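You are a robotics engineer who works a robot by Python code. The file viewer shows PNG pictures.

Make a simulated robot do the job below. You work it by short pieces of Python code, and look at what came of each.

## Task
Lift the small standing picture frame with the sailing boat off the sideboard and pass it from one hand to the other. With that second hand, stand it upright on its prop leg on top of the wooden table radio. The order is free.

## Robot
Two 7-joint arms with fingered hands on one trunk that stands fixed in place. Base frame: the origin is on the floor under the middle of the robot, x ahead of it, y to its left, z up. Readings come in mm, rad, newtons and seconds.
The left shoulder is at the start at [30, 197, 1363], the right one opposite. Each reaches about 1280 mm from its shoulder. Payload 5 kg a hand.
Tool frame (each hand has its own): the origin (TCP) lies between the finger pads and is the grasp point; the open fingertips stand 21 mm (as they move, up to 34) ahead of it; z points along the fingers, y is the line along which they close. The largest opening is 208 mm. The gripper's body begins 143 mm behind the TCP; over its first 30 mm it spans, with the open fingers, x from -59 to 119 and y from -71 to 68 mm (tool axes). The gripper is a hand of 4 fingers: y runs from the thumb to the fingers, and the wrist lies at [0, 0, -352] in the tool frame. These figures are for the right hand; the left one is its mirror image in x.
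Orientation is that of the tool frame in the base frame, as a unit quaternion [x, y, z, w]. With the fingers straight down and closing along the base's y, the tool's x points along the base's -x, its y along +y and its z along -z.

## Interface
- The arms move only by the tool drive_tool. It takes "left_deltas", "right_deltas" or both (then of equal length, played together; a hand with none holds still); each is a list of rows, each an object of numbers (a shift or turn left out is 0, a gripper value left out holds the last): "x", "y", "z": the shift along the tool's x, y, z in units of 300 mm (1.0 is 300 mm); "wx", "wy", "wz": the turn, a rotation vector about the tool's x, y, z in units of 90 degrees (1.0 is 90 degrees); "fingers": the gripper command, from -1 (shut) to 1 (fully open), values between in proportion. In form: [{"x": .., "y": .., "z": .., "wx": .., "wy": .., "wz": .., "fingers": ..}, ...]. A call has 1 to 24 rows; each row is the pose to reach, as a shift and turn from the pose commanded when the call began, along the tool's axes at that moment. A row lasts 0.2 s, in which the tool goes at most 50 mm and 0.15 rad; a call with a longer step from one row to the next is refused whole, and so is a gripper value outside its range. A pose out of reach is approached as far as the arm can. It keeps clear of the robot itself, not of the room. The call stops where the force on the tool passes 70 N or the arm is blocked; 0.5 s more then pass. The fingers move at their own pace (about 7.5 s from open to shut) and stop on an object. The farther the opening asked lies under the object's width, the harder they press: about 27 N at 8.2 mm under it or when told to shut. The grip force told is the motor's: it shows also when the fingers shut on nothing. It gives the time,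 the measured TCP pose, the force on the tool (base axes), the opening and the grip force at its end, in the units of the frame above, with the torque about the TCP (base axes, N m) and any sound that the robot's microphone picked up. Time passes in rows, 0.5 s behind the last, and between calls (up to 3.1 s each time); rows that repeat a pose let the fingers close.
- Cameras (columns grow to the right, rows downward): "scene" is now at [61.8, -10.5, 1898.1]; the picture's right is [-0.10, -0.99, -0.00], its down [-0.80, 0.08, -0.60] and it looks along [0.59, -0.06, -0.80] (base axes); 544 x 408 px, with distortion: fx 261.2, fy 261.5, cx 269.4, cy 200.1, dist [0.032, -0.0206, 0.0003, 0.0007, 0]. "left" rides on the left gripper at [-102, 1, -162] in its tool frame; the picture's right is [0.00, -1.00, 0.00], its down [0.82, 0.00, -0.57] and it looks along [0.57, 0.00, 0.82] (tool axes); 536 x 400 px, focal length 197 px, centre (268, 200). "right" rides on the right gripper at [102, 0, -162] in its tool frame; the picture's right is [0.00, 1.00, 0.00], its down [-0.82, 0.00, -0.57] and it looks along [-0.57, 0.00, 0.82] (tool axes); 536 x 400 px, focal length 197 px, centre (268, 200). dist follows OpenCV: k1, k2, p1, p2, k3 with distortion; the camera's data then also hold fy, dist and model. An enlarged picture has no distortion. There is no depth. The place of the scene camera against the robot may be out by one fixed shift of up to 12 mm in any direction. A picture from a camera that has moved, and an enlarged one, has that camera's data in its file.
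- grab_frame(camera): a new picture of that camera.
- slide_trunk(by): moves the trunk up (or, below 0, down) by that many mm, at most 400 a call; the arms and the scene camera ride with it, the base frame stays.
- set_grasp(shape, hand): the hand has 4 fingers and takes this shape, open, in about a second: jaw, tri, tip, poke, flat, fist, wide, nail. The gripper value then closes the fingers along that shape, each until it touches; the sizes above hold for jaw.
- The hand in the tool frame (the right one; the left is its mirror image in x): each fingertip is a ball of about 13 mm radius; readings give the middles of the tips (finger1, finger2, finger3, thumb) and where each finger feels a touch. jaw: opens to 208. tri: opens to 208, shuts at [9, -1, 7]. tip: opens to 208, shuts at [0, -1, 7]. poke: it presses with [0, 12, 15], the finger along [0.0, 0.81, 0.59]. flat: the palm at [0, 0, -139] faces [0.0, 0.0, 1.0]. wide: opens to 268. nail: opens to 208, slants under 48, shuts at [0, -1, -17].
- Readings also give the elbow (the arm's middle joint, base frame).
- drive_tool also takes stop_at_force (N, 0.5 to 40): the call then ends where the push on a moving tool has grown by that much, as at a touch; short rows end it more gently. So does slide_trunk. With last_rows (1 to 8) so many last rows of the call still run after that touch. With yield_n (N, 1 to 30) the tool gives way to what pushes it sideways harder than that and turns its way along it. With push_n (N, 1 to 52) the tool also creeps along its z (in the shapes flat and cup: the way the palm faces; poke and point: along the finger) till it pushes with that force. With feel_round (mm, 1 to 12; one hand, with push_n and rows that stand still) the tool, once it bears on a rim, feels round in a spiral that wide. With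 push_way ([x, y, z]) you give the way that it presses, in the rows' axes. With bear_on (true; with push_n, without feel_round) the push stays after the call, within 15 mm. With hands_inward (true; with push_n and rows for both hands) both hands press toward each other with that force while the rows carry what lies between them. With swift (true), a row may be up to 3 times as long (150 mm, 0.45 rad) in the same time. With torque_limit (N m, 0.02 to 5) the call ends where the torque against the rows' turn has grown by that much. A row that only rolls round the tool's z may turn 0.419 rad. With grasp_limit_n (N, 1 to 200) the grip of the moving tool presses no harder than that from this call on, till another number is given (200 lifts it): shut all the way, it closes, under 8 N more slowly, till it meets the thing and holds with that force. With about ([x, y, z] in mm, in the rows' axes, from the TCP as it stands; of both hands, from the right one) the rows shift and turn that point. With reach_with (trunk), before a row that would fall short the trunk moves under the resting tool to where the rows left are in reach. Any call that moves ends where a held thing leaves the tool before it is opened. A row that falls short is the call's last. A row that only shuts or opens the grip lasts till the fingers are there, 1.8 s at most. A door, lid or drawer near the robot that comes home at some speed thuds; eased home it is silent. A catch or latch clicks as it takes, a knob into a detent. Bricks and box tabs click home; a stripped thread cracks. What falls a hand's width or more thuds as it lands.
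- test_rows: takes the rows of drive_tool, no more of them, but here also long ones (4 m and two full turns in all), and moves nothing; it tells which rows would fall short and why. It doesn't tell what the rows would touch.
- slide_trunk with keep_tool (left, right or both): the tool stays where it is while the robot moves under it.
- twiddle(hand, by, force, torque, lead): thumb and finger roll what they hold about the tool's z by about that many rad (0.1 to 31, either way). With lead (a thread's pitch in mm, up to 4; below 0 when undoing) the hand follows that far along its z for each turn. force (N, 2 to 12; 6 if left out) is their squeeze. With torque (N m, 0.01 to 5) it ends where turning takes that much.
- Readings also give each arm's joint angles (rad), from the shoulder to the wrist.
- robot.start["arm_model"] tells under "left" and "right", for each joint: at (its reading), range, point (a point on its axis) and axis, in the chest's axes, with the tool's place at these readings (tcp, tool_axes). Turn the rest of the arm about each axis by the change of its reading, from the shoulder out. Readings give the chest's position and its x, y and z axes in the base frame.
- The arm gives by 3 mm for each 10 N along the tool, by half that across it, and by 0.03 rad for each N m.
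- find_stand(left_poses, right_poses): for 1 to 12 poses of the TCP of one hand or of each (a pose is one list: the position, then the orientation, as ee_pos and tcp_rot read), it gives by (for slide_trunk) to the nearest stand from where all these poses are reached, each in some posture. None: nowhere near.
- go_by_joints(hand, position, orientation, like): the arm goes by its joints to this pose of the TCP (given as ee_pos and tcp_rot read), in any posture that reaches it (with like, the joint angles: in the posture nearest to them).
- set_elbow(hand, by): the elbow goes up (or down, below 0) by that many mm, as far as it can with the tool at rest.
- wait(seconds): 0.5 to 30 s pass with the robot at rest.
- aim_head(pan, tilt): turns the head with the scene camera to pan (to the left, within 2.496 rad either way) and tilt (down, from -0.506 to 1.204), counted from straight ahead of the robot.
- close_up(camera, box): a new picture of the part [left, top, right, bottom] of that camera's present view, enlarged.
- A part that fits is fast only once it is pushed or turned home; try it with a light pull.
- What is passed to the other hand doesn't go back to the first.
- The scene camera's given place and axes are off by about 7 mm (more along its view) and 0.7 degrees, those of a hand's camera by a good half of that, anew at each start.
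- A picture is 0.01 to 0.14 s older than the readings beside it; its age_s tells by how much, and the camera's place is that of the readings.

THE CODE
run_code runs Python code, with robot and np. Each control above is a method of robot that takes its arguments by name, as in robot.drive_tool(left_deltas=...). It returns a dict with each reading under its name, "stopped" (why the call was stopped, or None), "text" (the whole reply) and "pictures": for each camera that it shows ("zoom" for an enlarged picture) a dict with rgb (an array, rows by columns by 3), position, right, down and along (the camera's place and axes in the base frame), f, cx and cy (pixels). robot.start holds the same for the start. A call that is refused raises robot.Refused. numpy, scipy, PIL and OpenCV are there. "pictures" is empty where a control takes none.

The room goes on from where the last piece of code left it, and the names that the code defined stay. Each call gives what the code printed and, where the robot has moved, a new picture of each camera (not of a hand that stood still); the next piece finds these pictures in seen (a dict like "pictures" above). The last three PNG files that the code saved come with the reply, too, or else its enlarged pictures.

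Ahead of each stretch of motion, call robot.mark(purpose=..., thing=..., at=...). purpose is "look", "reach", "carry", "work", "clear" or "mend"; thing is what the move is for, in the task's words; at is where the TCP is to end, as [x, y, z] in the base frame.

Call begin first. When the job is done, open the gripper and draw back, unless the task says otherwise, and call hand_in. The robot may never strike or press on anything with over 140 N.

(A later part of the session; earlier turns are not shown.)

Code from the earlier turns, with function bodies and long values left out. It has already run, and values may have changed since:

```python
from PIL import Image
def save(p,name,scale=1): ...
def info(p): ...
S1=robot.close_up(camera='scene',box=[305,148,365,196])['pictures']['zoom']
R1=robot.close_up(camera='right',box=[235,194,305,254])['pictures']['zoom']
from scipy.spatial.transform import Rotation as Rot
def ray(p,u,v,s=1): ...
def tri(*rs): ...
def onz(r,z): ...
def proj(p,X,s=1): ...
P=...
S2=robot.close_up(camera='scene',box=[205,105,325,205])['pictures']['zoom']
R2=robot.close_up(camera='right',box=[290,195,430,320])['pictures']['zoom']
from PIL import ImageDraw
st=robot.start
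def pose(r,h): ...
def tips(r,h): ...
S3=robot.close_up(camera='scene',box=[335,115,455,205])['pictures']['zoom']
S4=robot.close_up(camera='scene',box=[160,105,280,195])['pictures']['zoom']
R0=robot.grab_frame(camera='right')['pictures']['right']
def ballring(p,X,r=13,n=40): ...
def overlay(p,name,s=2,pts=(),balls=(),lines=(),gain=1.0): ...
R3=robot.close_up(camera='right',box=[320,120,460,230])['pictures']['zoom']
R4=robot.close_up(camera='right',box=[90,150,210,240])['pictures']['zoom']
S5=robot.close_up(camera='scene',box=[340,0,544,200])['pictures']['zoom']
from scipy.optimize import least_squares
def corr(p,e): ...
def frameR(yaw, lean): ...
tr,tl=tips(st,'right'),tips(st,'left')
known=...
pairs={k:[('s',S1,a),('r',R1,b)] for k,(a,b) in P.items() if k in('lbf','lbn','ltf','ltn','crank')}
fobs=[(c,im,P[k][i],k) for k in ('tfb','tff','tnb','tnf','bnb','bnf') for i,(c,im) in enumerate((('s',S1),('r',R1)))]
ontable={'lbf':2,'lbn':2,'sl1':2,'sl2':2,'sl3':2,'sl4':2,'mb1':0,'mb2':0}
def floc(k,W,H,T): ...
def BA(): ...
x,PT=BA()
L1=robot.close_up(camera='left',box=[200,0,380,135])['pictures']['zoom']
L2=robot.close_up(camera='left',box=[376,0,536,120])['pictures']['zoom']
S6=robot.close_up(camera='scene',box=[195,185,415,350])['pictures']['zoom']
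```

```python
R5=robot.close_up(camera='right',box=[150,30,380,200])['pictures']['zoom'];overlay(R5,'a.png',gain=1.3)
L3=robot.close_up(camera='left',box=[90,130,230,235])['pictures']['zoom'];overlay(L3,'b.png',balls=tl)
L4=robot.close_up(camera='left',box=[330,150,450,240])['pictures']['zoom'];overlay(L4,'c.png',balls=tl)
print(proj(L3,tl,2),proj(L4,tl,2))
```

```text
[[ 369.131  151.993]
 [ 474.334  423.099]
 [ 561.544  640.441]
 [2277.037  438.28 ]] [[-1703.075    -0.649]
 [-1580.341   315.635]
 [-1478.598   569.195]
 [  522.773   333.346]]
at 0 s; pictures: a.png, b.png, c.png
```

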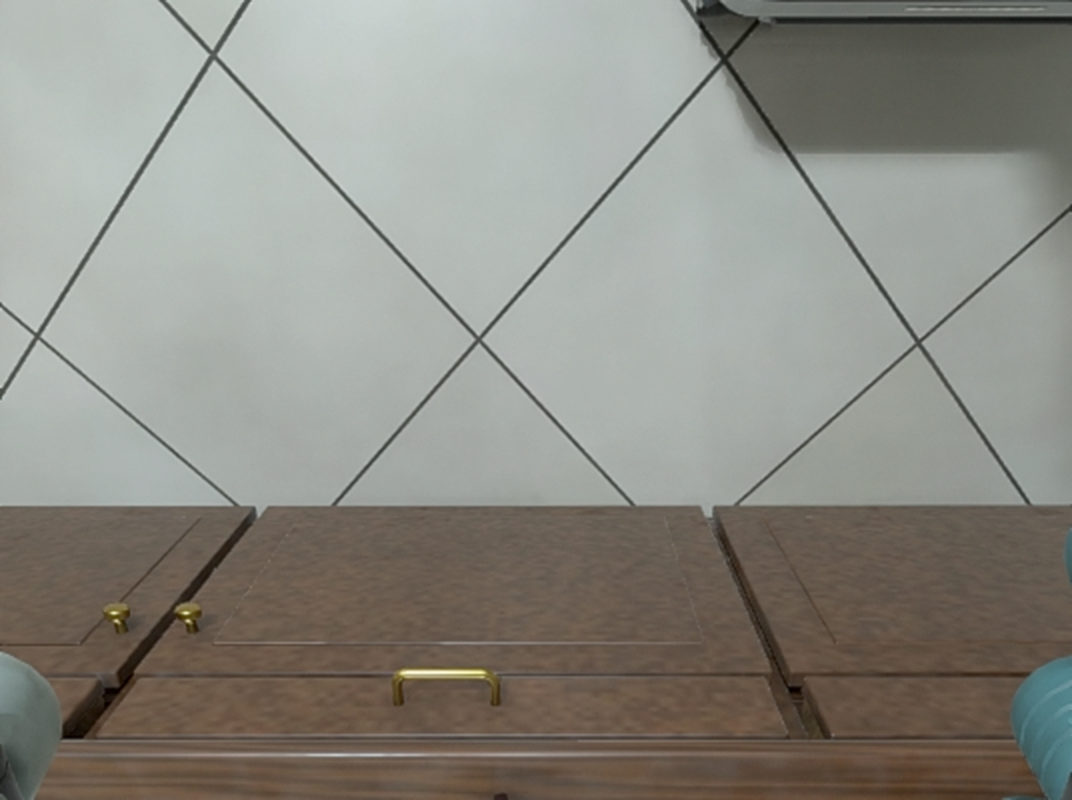

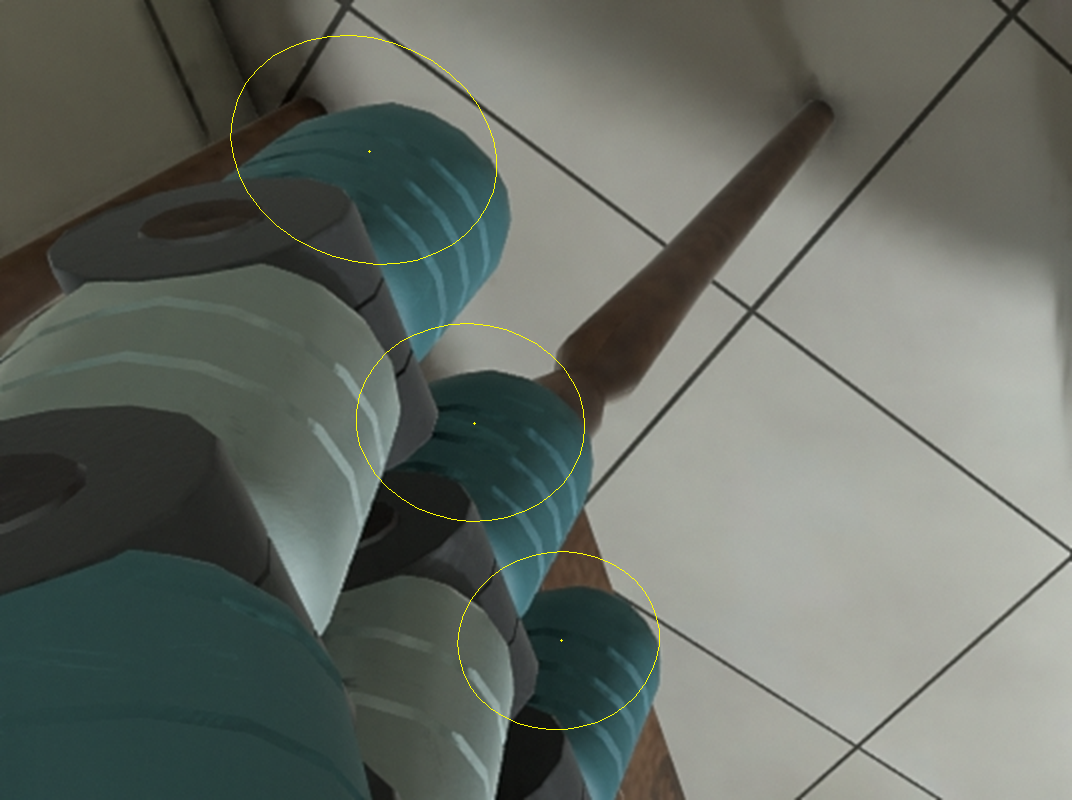

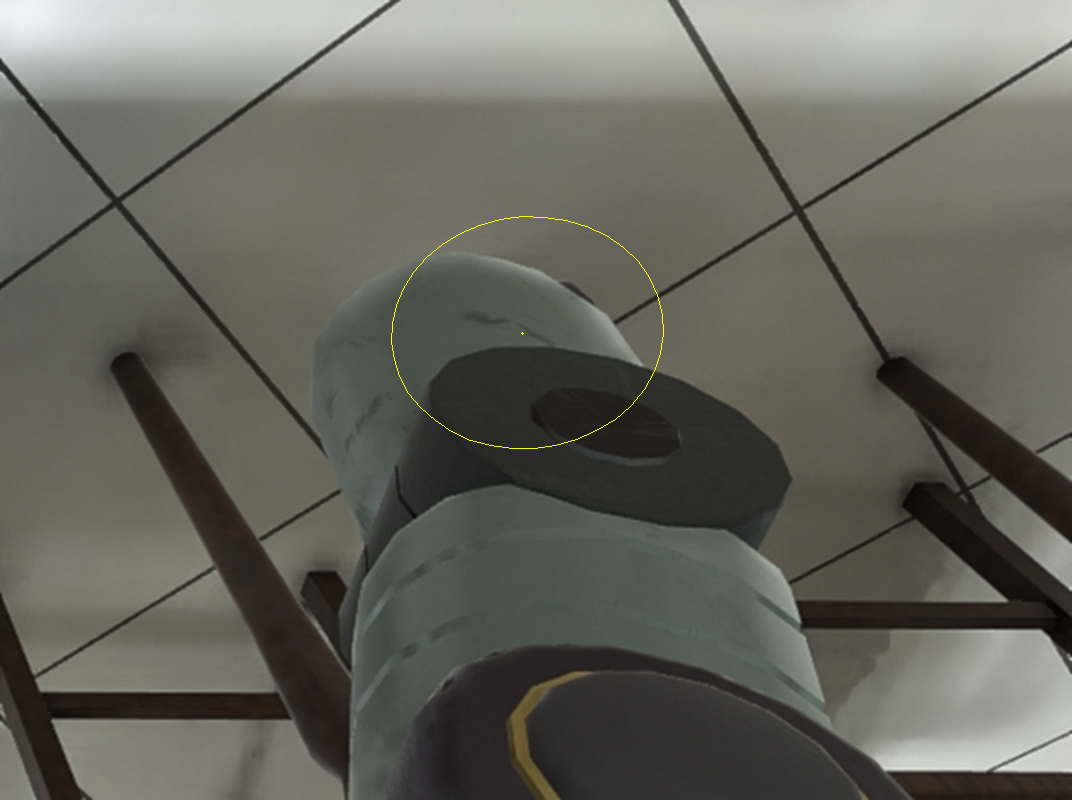

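```python
known+=[('l',L3,(385,214),tl[0],7),('l',L3,(483,468),tl[1],7),('l',L3,(564,673),tl[2],7),('l',L4,(459,383),tl[3],14)]
pairs.update({'fA':[('l',L1,(396,485)),('s',S6,(245,531)),('r',R5,(918,342))],'fB':[('l',L1,(984,493)),('s',S6,(671,488)),('r',R5,(479,339))],
'fC':[('l',L2,(594,565)),('s',S6,(1081,449)),('r',R5,(37,336))],'fD':[('l',L1,(652,789)),('r',R5,(724,61))],'fE':[('s',S6,(955,696)),('r',R5,(214,55))],'fG':[('l',L1,(135,781)),('s',S6,(13,801))],
'h1':[('l',L1,(233,116)),('s',S6,(124,161))],'h2':[('l',L1,(421,118)),('s',S6,(206,154))],'h3':[('l',L2,(620,142)),('s',S6,(700,111)),('r',R5,(496,703))],'h4':[('l',L2,(832,143)),('s',S6,(778,104)),('r',R5,(398,703))],'knob':[('l',L2,(970,250)),('s',S6,(939,175)),('r',R5,(188,611))]})
def BA(verbose=True):
    keys=list(pairs)
    def res(x):
        E={'s':x[:6],'r':x[6:12],'l':x[21:27]}; o=x[12:15]; R=frameR(*x[15:17]); W,H,T,zt=x[17:21]; X=x[27:].reshape(-1,3)
        r=[x[:3]/[7,7,9],x[3:6]/0.5,x[6:9]/3,x[9:12]/0.3,x[21:24]/3,x[24:27]/0.3]
        cache={}
        def C(c,im):
            if id(im) not in cache: cache[id(im)]=corr(im,E[c])
            return cache[id(im)]
        for c,im,uv,Y,s in known: r.append((proj(C(c,im),Y,2)[0]-uv)/s)
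        for k,Y in zip(keys,X):
            for c,im,uv in pairs[k]: r.append((proj(C(c,im),Y,2)[0]-uv)/1.5)
            if k in ontable: r.append([(Y[2]-zt-ontable[k])/1.0])
            if k in('fA','fB','fC','fD','fE','fG'): r.append([Y[2]/1.0])
        for c,im,uv,k in fobs: r.append((proj(C(c,im),o+R@floc(k,W,H,T),2)[0]-uv)/2.5)
        r.append([((o+R@floc('bnb',W,H,T))[2]-zt-0.5)/1.0])
        return np.concatenate(r)
    X0=np.array([tri(*[ray(im,*uv,2) for c,im,uv in pairs[k]])[0] for k in keys])
    s=least_squares(res,np.r_[np.zeros(12),950,-465,800,9,11,130,147,12,799,np.zeros(6),X0.ravel()],loss='soft_l1',x_scale='jac')
    sd=np.sqrt(np.diag(np.linalg.inv(s.jac.T@s.jac)))
    print('cost',s.cost,len(s.fun));print(s.x[:12],s.x[21:27]);print(s.x[12:21]);print(sd[12:21])
    return s.x,dict(zip(keys,s.x[27:].reshape(-1,3)))
x,PT=BA();Es,Er,El=x[:6],x[6:12],x[21:27]
for k,v in PT.items():print(k,v)
```

```text
cost 26.85242825071616 211
[  6.95    0.257 -13.445  -0.252   0.39    0.289   0.62    3.461  -0.339  -0.246   0.071  -0.241] [ 2.44  -5.465 -6.647 -0.034  0.063  0.11 ]
[ 948.52  -463.777  804.102    9.631   11.827  127.682  146.676   10.511  802.045]
[2.059 1.884 2.517 0.286 0.259 0.927 1.22  0.461 2.41 ]
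lbf [ 948.686 -394.938  803.902]
lbn [ 926.014 -399.256  803.507]
ltf [ 952.781 -434.18   896.308]
ltn [ 929.642 -438.3    895.056]
crank [1002.237 -383.177  884.704]
sl1 [ 965.743 -784.129  804.1  ]
sl2 [ 954.763 -833.332  803.995]
sl3 [ 904.557 -820.034  804.074]
sl4 [ 914.792 -771.017  804.023]
m1 [1042.083 -182.933  913.645]
m2 [1042.448 -281.727  913.088]
m3 [ 970.143 -281.498  910.512]
m4 [ 972.773 -182.217  908.397]
mb1 [ 952.238 -163.24   802.175]
mb2 [ 951.862 -301.726  802.091]
foot [ 930.833 -128.163  801.455]
grille [ 945.004 -141.615 1023.979]
fA [659.934  95.126  -0.024]
fB [ 655.08  -533.524    0.02 ]
fC [  648.948 -1163.69     -0.038]
fD [ 343.435 -217.351    0.065]
fE [ 337.562 -845.667    0.03 ]
fG [348.59  412.871  -0.099]
h1 [857.978 167.703 697.303]
h2 [857.67   77.971 697.065]
h3 [ 857.05  -482.982  696.383]
h4 [ 857.246 -574.407  695.403]
knob [ 835.915 -817.124  536.515]
at 0 s; pictures: none, as the robot has not moved
```

```python
zt=x[20]; Fo=x[12:15].copy(); FR=frameR(*x[15:17]); W,H,T=x[17:20]
S2c=corr(S2,Es);R2c=corr(R2,Er)
fl=onz(ray(S2c,412,747,2),803);fr=onz(ray(S2c,603,699,2),803);print(fl,fr,np.degrees(np.arctan2(-(fl-fr)[0],(fl-fr)[1])))
print('grille far',tri(ray(S2c,484,140,2),ray(R2c,500,676,2)), onz(ray(R2c,500,676,2),1024), onz(ray(S2c,484,140,2),1024))
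def boxlines(o,R,lo,hi):
    import itertools
    c=[np.array(k) for k in itertools.product(*zip(lo,hi))]
    return [(o+R@a,o+R@b) for i,a in enumerate(c) for b in c[i+1:] if (a!=b).sum()==1]
for z in (1030,1045,1060):
    print(z,[onz(ray(S2c,*uv,2),z)[:2] for uv in [(440,101),(300,128),(597,458),(490,476),(395,497)]])
S3c=corr(S3,Es);R0c=corr(R0,Er)
print('viewer',onz(ray(S3c,20,340,2),802),tri(ray(S3c,80,142,2),ray(R0c,478,557,2)),tri(ray(S3c,160,325,2),ray(R0c,472,503,2)),onz(ray(corr(R1,Er),155,386,2),802))
print('back edge',onz(ray(S2c,700,282,2),802),onz(ray(R2c,200,467,2),802),'front',onz(ray(S2c,900,780,2),802))
RR=Rot.from_euler('z',9.5,degrees=True).as_matrix(); Ro=(fl+fr)/2
ln=boxlines(Ro,RR,[-20,-82,8],[290,82,243])
overlay(S2c,'a.png',lines=ln,gain=1.4);overlay(R2c,'b.png',lines=ln,gain=1.4)
```

```text
[902.103  -0.717 803.   ] [ 928.43  -128.029  803.   ] 11.68354525953995
grille far (array([1227.169,  -82.147, 1026.885]), [2.4, 2.4]) [1237.33   -79.066 1024.   ] [1227.313  -81.413 1024.   ]
1030 [array([1263.461,  -55.317]), array([1244.485,   37.763]), array([ 923.96 , -121.745]), array([916.196, -59.786]), array([905.498,  -5.28 ])]
1045 [array([1242.796,  -54.656]), array([1224.145,   36.835]), array([ 909.091, -119.951]), array([901.459, -59.048]), array([890.944,  -5.473])]
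1060 [array([1222.132,  -53.995]), array([1203.804,   35.907]), array([ 894.222, -118.156]), array([886.723, -58.311]), array([876.39 ,  -5.666])]
viewer [1179.416 -550.746  802.   ] (array([1187.007, -556.744,  956.87 ]), [1.5, 1.5]) (array([1012.852, -552.518,  963.406]), [4.3, 4.3]) [1011.798 -548.2    802.   ]
back edge [1330.298 -249.377  802.   ] [1328.398 -224.23   802.   ] front [ 843.186 -309.656  802.   ]
at 0 s; pictures: a.png, b.png
```

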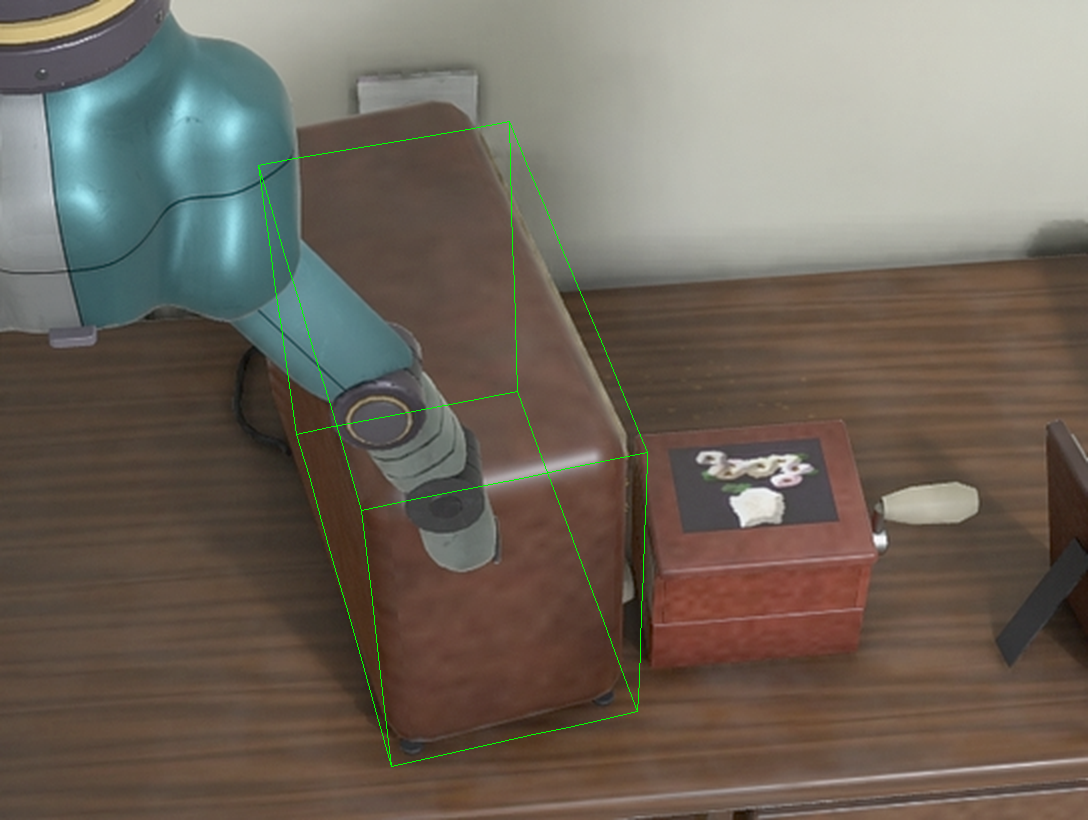

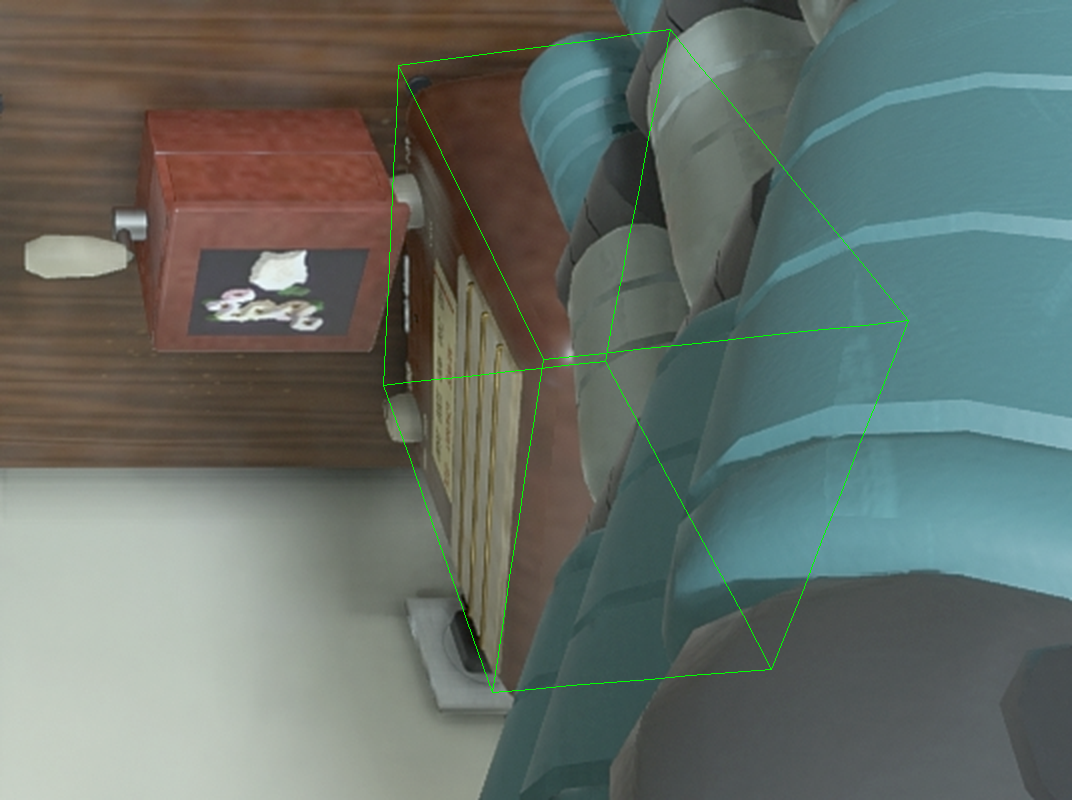

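```python
from scipy.spatial.transform import Slerp
def HT(p,R): M=np.eye(4);M[:3,:3]=R;M[:3,3]=p;return M
inv=np.linalg.inv
def graspT(side,slant,u,v):
    s=np.radians(slant)
    if side=='right': z=np.array([np.cos(s),0,-np.sin(s)]);y=np.array([0,1.,0])
    else: z=np.array([-np.cos(s),0,-np.sin(s)]);y=np.array([0,-1.,0])
    return HT(np.array([u,0,v])-9*z,np.c_[np.cross(y,z),y,z])
GR=graspT('right',38,-33,108);GL=graspT('left',42,31,109)
F0=HT(Fo,FR); lean=11.8
FH=HT([860,-170,1085],frameR(90,lean))
Rdir=np.array([np.cos(np.radians(12)),np.sin(np.radians(12)),0]);Rlat=np.array([-Rdir[1],Rdir[0],0])
FP=HT(np.r_[(Ro+130*Rdir+33*Rlat)[:2],1050],frameR(192,lean))
def pq(M): return list(M[:3,3])+list(Rot.from_matrix(M[:3,:3]).as_quat())
def back(M,d): return M@HT([0,0,-d],np.eye(3))
for n,M in dict(pick=F0@GR,hr=FH@GR,hl=FH@GL,place=FP@GL).items(): print(n,np.round(pq(M),3),'wrist',back(M,352)[:3,3])
print(robot.find_stand(left_poses=[pq(FH@GL),pq(FP@GL)],right_poses=[pq(F0@GR),pq(FH@GR),pq(back(FH@GR,150))])['text'])
CMD={h:HT(*pose(st,h)) for h in('left','right')}
def rows(h,Ms,g=None):
    out=[]
    for i,M in enumerate(Ms):
        D=inv(CMD[h])@M; w=Rot.from_matrix(D[:3,:3]).as_rotvec()/(np.pi/2); t=D[:3,3]/300
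        r=dict(x=t[0],y=t[1],z=t[2],wx=w[0],wy=w[1],wz=w[2]); r={k:float(v) for k,v in r.items()}
        gi=g[i] if isinstance(g,(list,np.ndarray)) else g
        if gi is not None: r['fingers']=float(gi)
        out.append(r)
    return out
def op(mm): return 2*mm/208-1
Lh=CMD['left']
up=lambda M,d:HT([0,0,d],np.eye(3))@M
print(robot.test_rows(right_deltas=rows('right',[back(F0@GR,80),F0@GR,up(F0@GR,130),FH@GR,FH@GR,back(FH@GR,150),back(FH@GR,150),back(FH@GR,150)],op(55)),
 left_deltas=rows('left',[Lh,Lh,Lh,back(FH@GL,90),FH@GL,FH@GL,up(FP@GL,30),FP@GL],op(55)))['text'])
```

```text
pick [ 905.099 -447.541  915.232   -0.12     0.887   -0.056    0.442] wrist [ 624.198 -450.154 1127.345]
hr [ 836.781 -210.092 1196.142    0.664   -0.6     -0.243   -0.374] wrist [ 792.464 -487.472 1408.275]
hl [ 836.478 -132.312 1197.591    0.672    0.613   -0.22     0.352] wrist [ 788.313  129.275 1428.148]
place [1003.59   -35.909 1162.591   -0.053    0.908    0.136    0.393] wrist [ 757.734 -137.41  1393.148]
by: 0.0
every row is in reach
left fingertips at the last pose, as now bent (base frame): [[1008.0, 79.0, 1212.0], [983.0, 79.0, 1185.0], [958.0, 80.0, 1158.0], [1030.0, -148.0, 1138.0]]
right fingertips at the last pose, as now bent (base frame): [[711.0, -343.0, 1231.0], [705.0, -320.0, 1260.0], [699.0, -298.0, 1288.0], [935.0, -323.0, 1309.0]]
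at 0 s; pictures: scene
```

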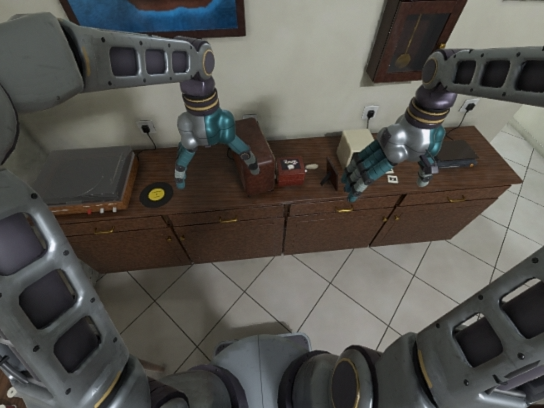

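```python
from math import comb
def ease(t): return t*t*(3-2*t)
def path(A,B,n,ctrl=(),rot=(0,1),ez=ease):
    pts=[A[:3,3]]+[np.array(c,float) for c in ctrl]+[B[:3,3]];m=len(pts)-1
    sl=Slerp([0,1],Rot.from_matrix([A[:3,:3],B[:3,:3]]));out=[]
    for i in range(1,n+1):
        t=i/n;s=ez(t);p=sum(comb(m,k)*s**k*(1-s)**(m-k)*pts[k] for k in range(m+1))
        r=ease(np.clip((t-rot[0])/(rot[1]-rot[0]),0,1)); out.append(HT(p,sl(r).as_matrix()))
    return out
def steps(h,Ms):
    L=[CMD[h]]+list(Ms)
    return max(np.linalg.norm(a[:3,3]-b[:3,3]) for a,b in zip(L,L[1:])),max(Rot.from_matrix(a[:3,:3].T@b[:3,:3]).magnitude() for a,b in zip(L,L[1:]))
def drive(left=None,right=None,gl=None,gr=None,test=False,**kw):
    global last
    a={}
    if left is not None:a['left_deltas']=rows('left',left,gl);print('L steps',steps('left',left))
    if right is not None:a['right_deltas']=rows('right',right,gr);print('R steps',steps('right',right))
    if test: r=robot.test_rows(**a);print(r['text']);return r
    r=robot.drive_tool(**a,**kw);last=r;print(r['text'])
    for h,Ms in(('left',left),('right',right)):
        if Ms is not None:
            M=HT(*pose(r,h)); D=inv(Ms[-1])@M; print(h,'err(tool)',D[:3,3],np.degrees(Rot.from_matrix(D[:3,:3]).as_rotvec()))
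            CMD[h]=Ms[-1] if r['stopped'] is None else M
    return r
pre=back(F0@GR,85)
pa=path(CMD['right'],pre,24,[back(F0@GR,230)[:3,3]],rot=(0,0.9))
t=drive(right=pa,gr=op(55),test=True)
if 'every row is in reach' in t['text']:
    robot.mark(purpose='reach',thing='picture frame with the sailing boat',at=list((F0@GR)[:3,3]))
    r1=drive(right=pa,gr=op(55))
```

```text
R steps (np.float64(28.741628788149015), 0.06651092642332297)
every row is in reach
right fingertips at the last pose, as now bent (base frame): [[803.0, -345.0, 911.0], [825.0, -335.0, 939.0], [846.0, -326.0, 968.0], [861.0, -562.0, 989.0]]
R steps (np.float64(28.741628788149015), 0.06651092642332297)
clock: 5.9
left_ee_pos: [647.6, 87.0, 1279.3]
left_tcp_rot: [-0.001, 1.0, 0.0, -0.001]
left_force: [0.2, -0.6, -0.9]
left_moment: [-0.03, -0.01, 0.02]
left_opening: 207.8
left_gripper_force: 0.0
left_shape: jaw
left_fingertips: [[-37.5, 116.7, 7.3], [-0.1, 117.2, 8.1], [36.8, 116.8, 8.2], [-0.2, -120.1, 5.6]]
left_joint angles: [-0.386, 0.442, -0.099, 1.682, -0.323, 1.143, 2.018]
left_elbow: [257.6, 256.7, 1781.7]
right_ee_pos: [836.6, -448.0, 969.9]
right_tcp_rot: [-0.119, 0.888, -0.055, 0.441]
right_force: [0.3, -0.2, -0.6]
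right_moment: [-0.01, 0.02, 0.0]
right_opening: 55.9
right_gripper_force: 0.0
right_shape: jaw
right_fingertips: [[36.8, 39.8, 8.3], [-0.9, 40.1, 8.2], [-37.3, 40.2, 8.4], [0.7, -43.1, 4.6]]
right_joint angles: [0.227, 0.843, -0.372, 1.901, -0.578, -0.668, -1.684]
right_elbow: [399.7, -391.7, 1595.7]
right joints allow a turn about the tool's z of: [6.283, -2.793]
trunk travel left (down, up): [-215.0, 275.0]
chest position: [4.7, -1.4, 1361.4]
chest axes: [[1.0, 0.0, -0.004], [0.0, 1.0, 0.001], [0.004, -0.001, 1.0]]
head pan, tilt: [-0.099, 0.927]
right err(tool) [-2.317 -0.432 -2.609] [-0.038  0.174  0.146]
at 6 s; pictures: scene, right
```

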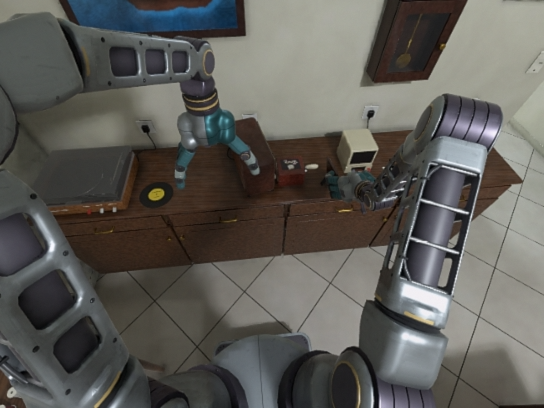

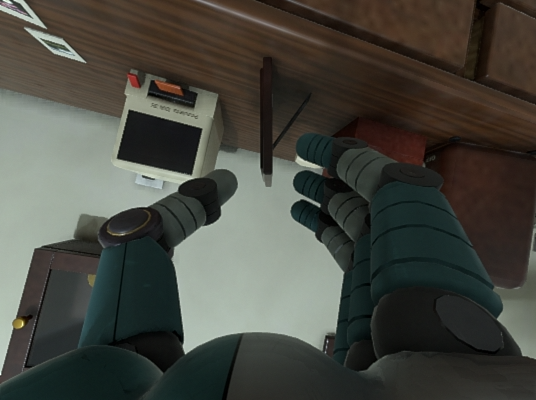

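```python
g=robot.close_up(camera='right',box=[180,45,380,195]);R6=g['pictures']['zoom'];print(g['text']);print(info(R6),info(seen['right']))
def flines(M): return boxlines(M[:3,3],M[:3,:3],[-W/2,-T/2,0],[W/2,T/2,H])
overlay(corr(R6,Er),'a.png',lines=flines(F0),pts=[PT[k] for k in('lbn','lbf','ltn','ltf')],balls=tips(r1,'right'),gain=1.8)
overlay(R6,'b.png',gain=1.8)
R7=robot.close_up(camera='right',box=[330,130,536,300])['pictures']['zoom']
RR=Rot.from_euler('z',12,degrees=True).as_matrix()
overlay(corr(R7,Er),'c.png',lines=boxlines(Ro,RR,[-10,-73,8],[330,73,245]),gain=1.5)
```

```text
2.67 times; it has an f, cx and cy of its own
{'position': [647.8, -473.5, 987.1], 'right': [-0.1598, 0.967, -0.1988], 'down': [0.0236, 0.2051, 0.9785], 'along': [0.9869, 0.1515, -0.0556], 'f': 524.2, 'cx': 236.0, 'cy': 413.3, 'age_s': 0.026} {'position': [647.8, -473.5, 987.1], 'right': [-0.1598, 0.967, -0.1988], 'down': [0.0236, 0.2051, 0.9785], 'along': [0.9869, 0.1515, -0.0556], 'f': 196.6, 'cx': 268.0, 'cy': 200.0, 'age_s': 0.026}
at 6 s; pictures: a.png, b.png, c.png
```

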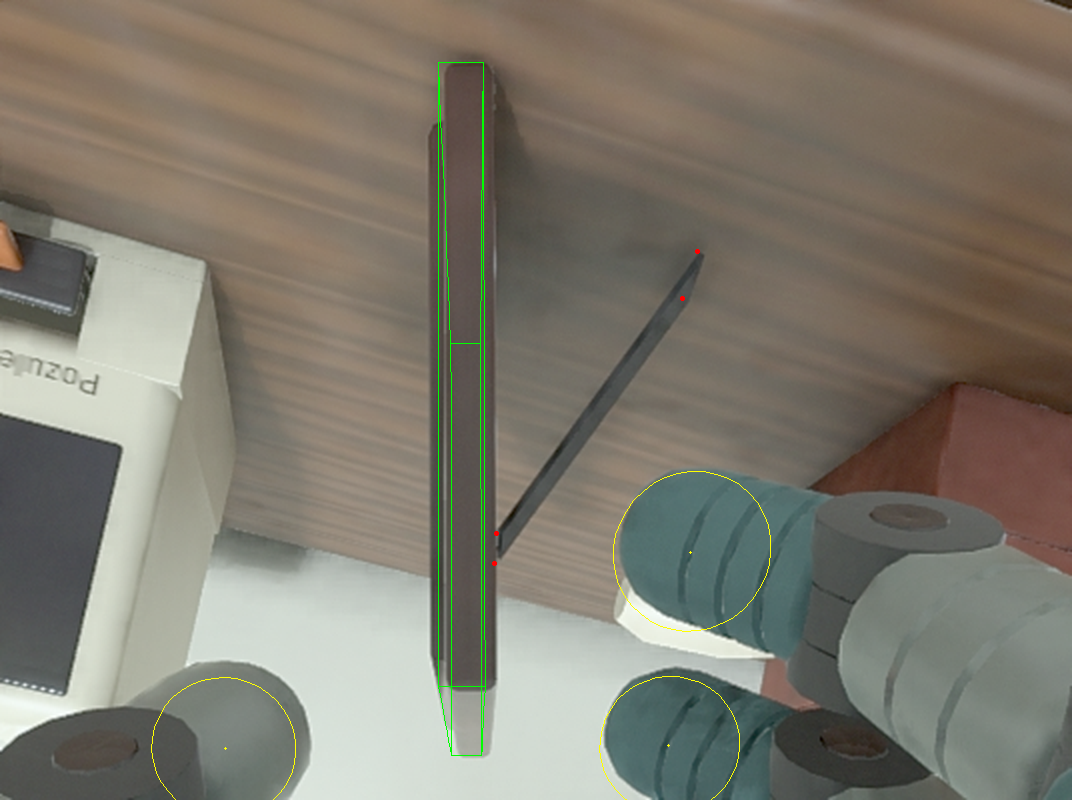

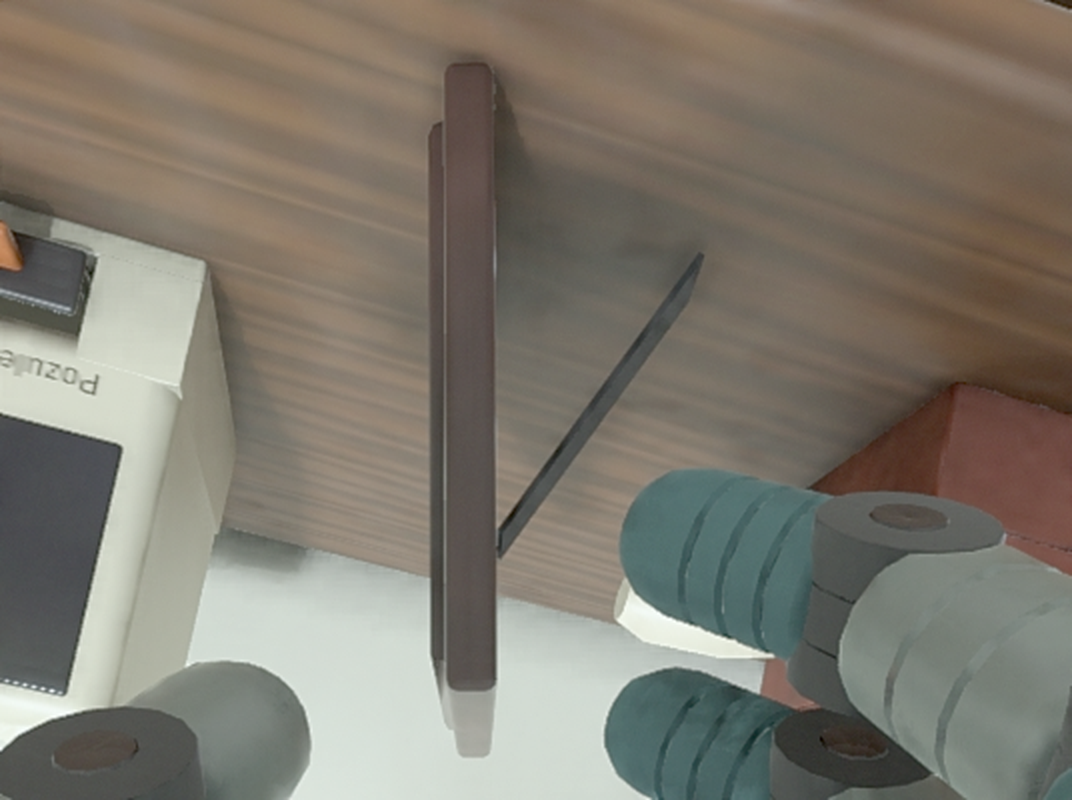

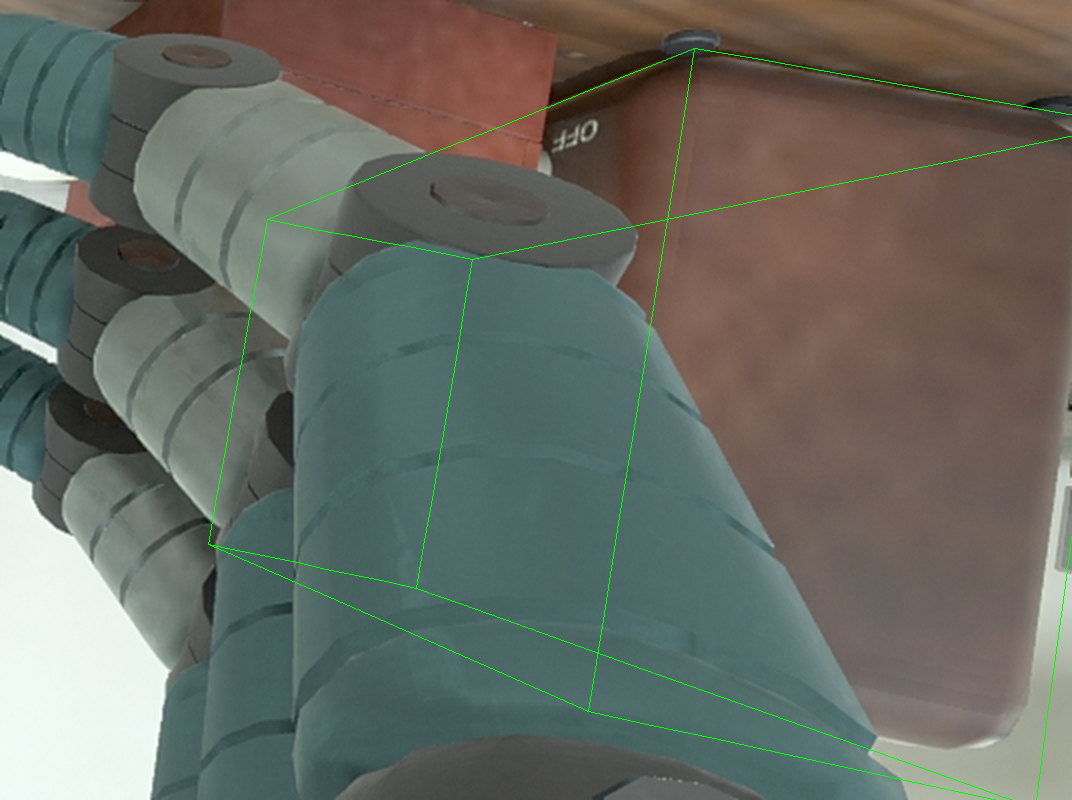

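```python
t1=tips(r1,'right')
known+=[('r',R6,(695,550),t1[0],5),('r',R6,(672,739),t1[1],5),('r',R6,(228,742),t1[3],7)]
for k,uv in dict(tnb=(496,691),tnf=(446,691),tfb=(491,757),tff=(457,757),bnb=(494,62),bnf=(444,62)).items(): fobs.append(('r',R6,uv,k))
pairs['lbn'].append(('r',R6,(702,254)));pairs['mb2'].append(('r',R6,(956,383)));pairs['mb1'].append(('r',R7,(557,34)));pairs['foot'].append(('r',R7,(690,41)))
x,PT=BA();Es,Er,El=x[:6],x[6:12],x[21:27]
zt=x[20]; Fo=x[12:15].copy(); FR=frameR(*x[15:17]); W,H,T=x[17:20];F0=HT(Fo,FR)
for k in('lbn','lbf','ltn','ltf','crank'):print(k,(inv(F0)@np.r_[PT[k],1])[:3])
print(PT['grille'],PT['foot'])
overlay(corr(R6,Er),'a.png',lines=flines(F0),pts=[PT[k] for k in('lbn','lbf','ltn','ltf')],balls=t1,gain=1.8)
```

```text
cost 33.16573340045388 237
[  9.195  -0.274 -13.86   -0.289   0.249   0.254  -0.431   3.999  -0.338  -0.202   0.253  -0.289] [ 2.541 -5.817 -6.726 -0.092  0.039 -0.004]
[ 947.773 -462.17   804.23     9.789   11.805  127.162  147.384   10.855  801.937]
[1.231 0.84  0.89  0.244 0.198 0.769 0.791 0.403 0.904]
lbn [-10.568  65.75   13.216]
lbf [12.411 66.294 13.493]
ltn [-13.641   8.772  94.644]
ltf [ 9.816  8.698 95.928]
crank [67.013 52.169 93.325]
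[ 944.245 -140.565 1024.601] [ 930.821 -126.705  801.556]
at 6 s; pictures: a.png
```

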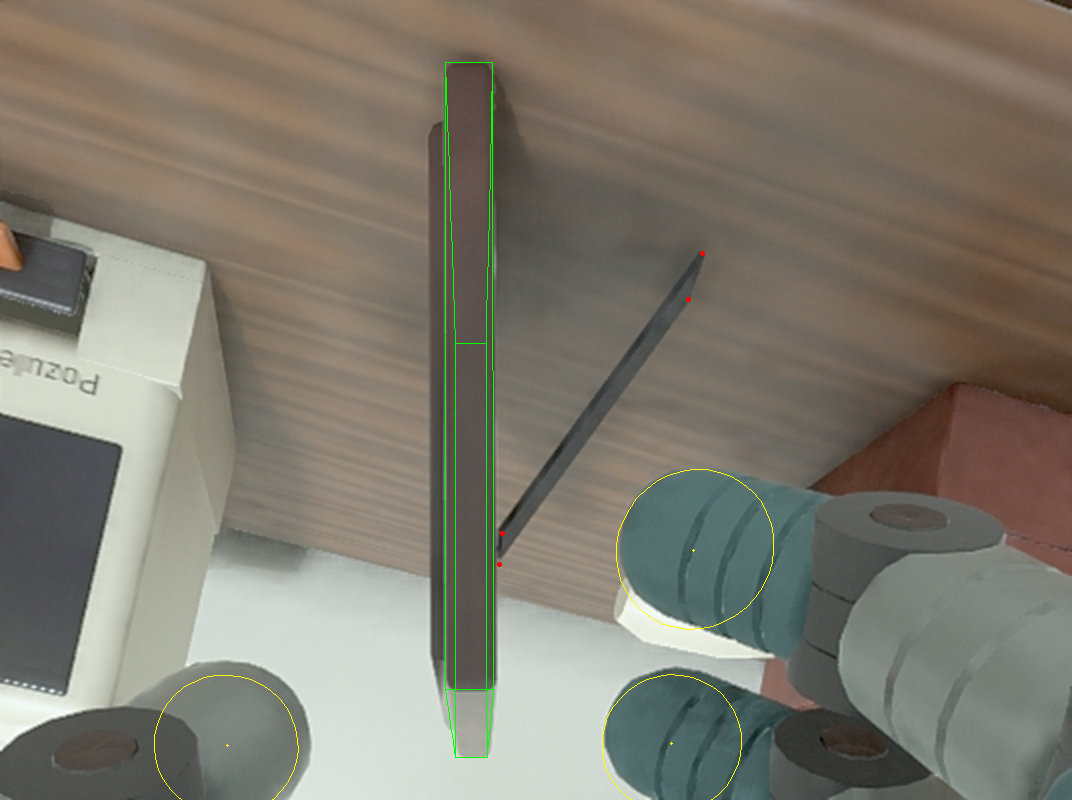

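```python
def camT(p): return HT(p['position'],np.c_[p['right'],p['down'],p['along']])
CT={h:inv(HT(*pose(st,h)))@camT(st['pictures'][h]) for h in('left','right')}
now=camT(R7)@inv(CT['right']);print('settled',now[:3,3],'cmd',CMD['right'][:3,3])
CMD['right']=HT(now[:3,3],CMD['right'][:3,:3])
sh=lambda b:HT([0,b,0],np.eye(3))
GR=sh(-1.7)@graspT('right',38,-32.5,108)
pa=path(CMD['right'],F0@GR,8)
robot.mark(purpose='reach',thing='picture frame with the sailing boat',at=list((F0@GR)[:3,3]))
r2=drive(right=pa+[pa[-1]]*2,gr=[op(m) for m in(55,50,45,40,35,32,32,32)]+[-1,-1],grasp_limit_n=15)
R8=robot.close_up(camera='right',box=[110,0,430,240])['pictures']['zoom']
overlay(corr(R8,Er),'a.png',lines=flines(F0),pts=[PT[k] for k in('lbn','lbf','ltn','ltf')],balls=tips(r2,'right'),gain=1.8)
print((inv(F0)@np.c_[tips(r2,'right'),np.ones(4)].T).T)
```

```text
settled [ 837.39  -446.014  968.849] cmd [ 837.268 -448.172  966.453]
R steps (np.float64(15.802902534700856), 0.0005116383775574676)
clock: 9.4
left_ee_pos: [647.9, 86.9, 1279.2]
left_tcp_rot: [-0.001, 1.0, 0.0, -0.001]
left_force: [0.5, 0.1, 0.0]
left_mean force: [-0.03, -0.22, -0.01]
left_moment: [0.02, -0.01, 0.0]
left_opening: 207.8
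left_gripper_force: 0.1
left_shape: jaw
left_fingertips: [[-37.5, 116.7, 7.3], [-0.1, 117.2, 8.1], [36.8, 116.8, 8.2], [-0.2, -120.1, 5.6]]
left_joint angles: [-0.386, 0.44, -0.099, 1.684, -0.325, 1.143, 2.018]
left_elbow: [257.6, 256.7, 1781.7]
right_ee_pos: [904.3, -449.6, 916.8]
right_tcp_rot: [-0.119, 0.888, -0.055, 0.441]
right_force: [-0.3, -0.2, 0.3]
right_mean force: [0.1, -0.2, 0.02]
right_moment: [0.04, 0.01, 0.05]
right_opening: 7.6
right_gripper_force: 14.9
right_shape: jaw
right_fingertips: [[37.0, 15.0, 9.3], [-0.4, 14.7, 7.8], [-36.4, 14.8, 8.1], [-0.1, -19.8, 5.7]]
right_touch: [[37.1, 4.4, 8.7], [0.3, 3.7, 9.4], [-36.9, 4.7, 9.7], [-0.3, -7.6, 5.2]]
right_joint angles: [0.25, 0.998, -0.339, 1.672, -0.583, -0.599, -1.627]
right_elbow: [437.5, -384.7, 1533.5]
right joints allow a turn about the tool's z of: [6.283, -2.793]
trunk travel left (down, up): [-215.0, 275.0]
chest position: [7.2, -1.3, 1360.8]
chest axes: [[1.0, 0.0, -0.0044], [0.0, 1.0, 0.0011], [0.0044, -0.0011, 1.0]]
head pan, tilt: [-0.099, 0.927]
right err(tool) [ 0.137 -1.969 -1.302] [0.097 0.206 0.224]
[[-56.223  11.459  79.439   1.   ]
 [-34.271  11.016 109.755   1.   ]
 [-11.769  10.974 137.858   1.   ]
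 [-36.236 -23.479 110.748   1.   ]]
at 9 s; pictures: scene, right, a.png
```

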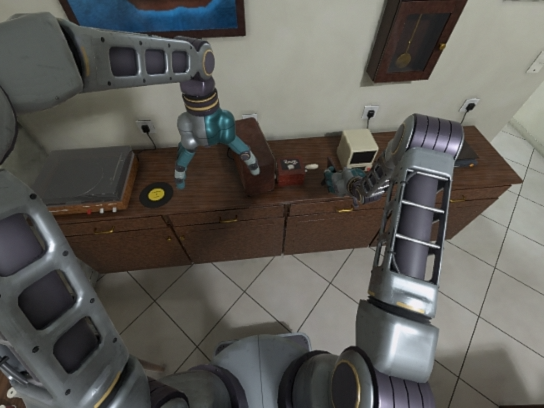

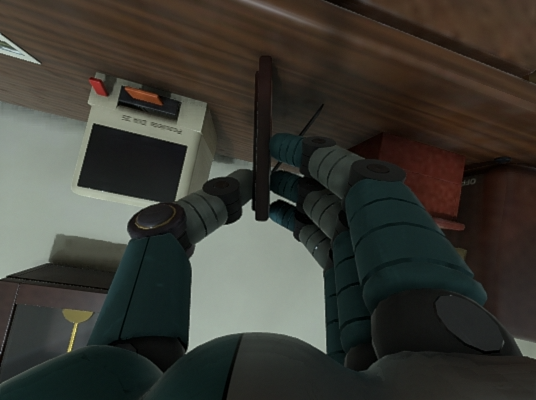

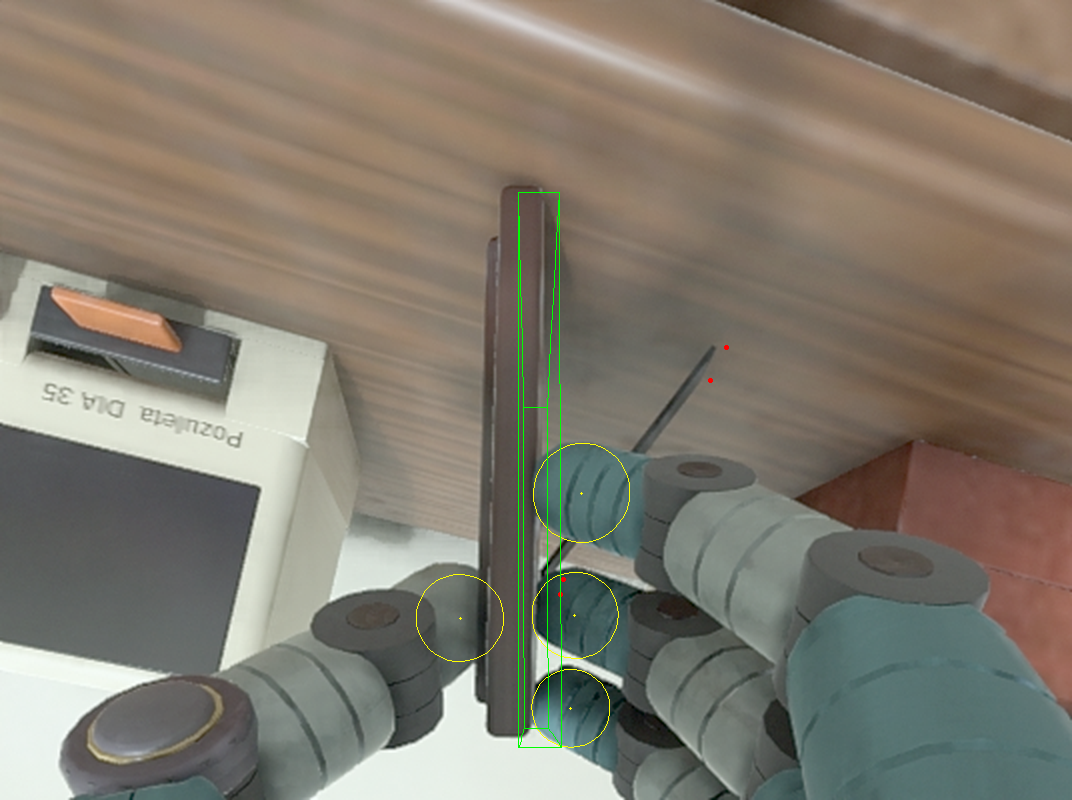

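```python
FH=HT([850,-170,1085],frameR(90,lean))
robot.mark(purpose='carry',thing='picture frame with the sailing boat',at=list((FH@GR)[:3,3]))
A=CMD['right'];B=HT([-12,0,125],np.eye(3))@A
r3=drive(right=path(A,B,8,[A[:3,3]+[0,0,70]]))
R9=robot.close_up(camera='right',box=[110,0,430,240])['pictures']['zoom']
Fn=HT(*pose(r3,'right'))@inv(GR)
overlay(corr(R9,Er),'a.png',lines=flines(Fn),balls=tips(r3,'right'),gain=1.8)
u,v=proj(seen['scene'],Fn[:3,3]+[0,0,70])[0]
S7=robot.close_up(camera='scene',box=[int(u-50),int(v-38),int(u+50),int(v+38)])['pictures']['zoom']
overlay(corr(S7,Es),'b.png',lines=flines(Fn),balls=tips(r3,'right'),gain=1.5)
```

```text
R steps (np.float64(23.523682648692176), 0.0)
clock: 11.4
left_ee_pos: [647.9, 86.8, 1279.1]
left_tcp_rot: [-0.001, 1.0, 0.0, -0.001]
left_force: [0.0, -0.3, 1.1]
left_moment: [-0.04, 0.01, -0.01]
left_opening: 207.8
left_gripper_force: 0.1
left_shape: jaw
left_fingertips: [[-37.5, 116.7, 7.3], [-0.1, 117.2, 8.1], [36.8, 116.8, 8.2], [-0.2, -120.1, 5.6]]
left_joint angles: [-0.386, 0.442, -0.099, 1.682, -0.323, 1.143, 2.018]
left_elbow: [257.6, 256.7, 1781.7]
right_ee_pos: [893.3, -451.5, 1040.5]
right_tcp_rot: [-0.119, 0.889, -0.055, 0.439]
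right_force: [0.0, 1.1, -2.9]
right_moment: [-0.02, 0.08, -0.01]
right_opening: 7.6
right_gripper_force: 14.8
right_shape: jaw
right_fingertips: [[36.6, 15.7, 8.7], [-0.4, 14.7, 7.8], [-36.4, 14.8, 8.1], [-0.1, -19.8, 5.7]]
right_touch: [[37.8, 4.3, 8.2], [-0.4, 5.4, 7.3], [-32.7, 5.6, 10.7], [-0.5, -6.9, 6.0]]
right_joint angles: [0.206, 0.757, -0.316, 1.798, -0.651, -0.469, -1.592]
right_elbow: [376.8, -386.2, 1632.8]
right joints allow a turn about the tool's z of: [6.283, -2.967]
trunk travel left (down, up): [-215.0, 275.0]
chest position: [7.0, -1.3, 1361.0]
chest axes: [[1.0, 0.0, -0.0043], [0.0, 1.0, 0.0012], [0.0043, -0.0012, 1.0]]
head pan, tilt: [-0.099, 0.927]
right err(tool) [ 1.061 -3.703  0.26 ] [0.063 0.46  0.225]
at 11 s; pictures: scene, right, a.png, b.png
```

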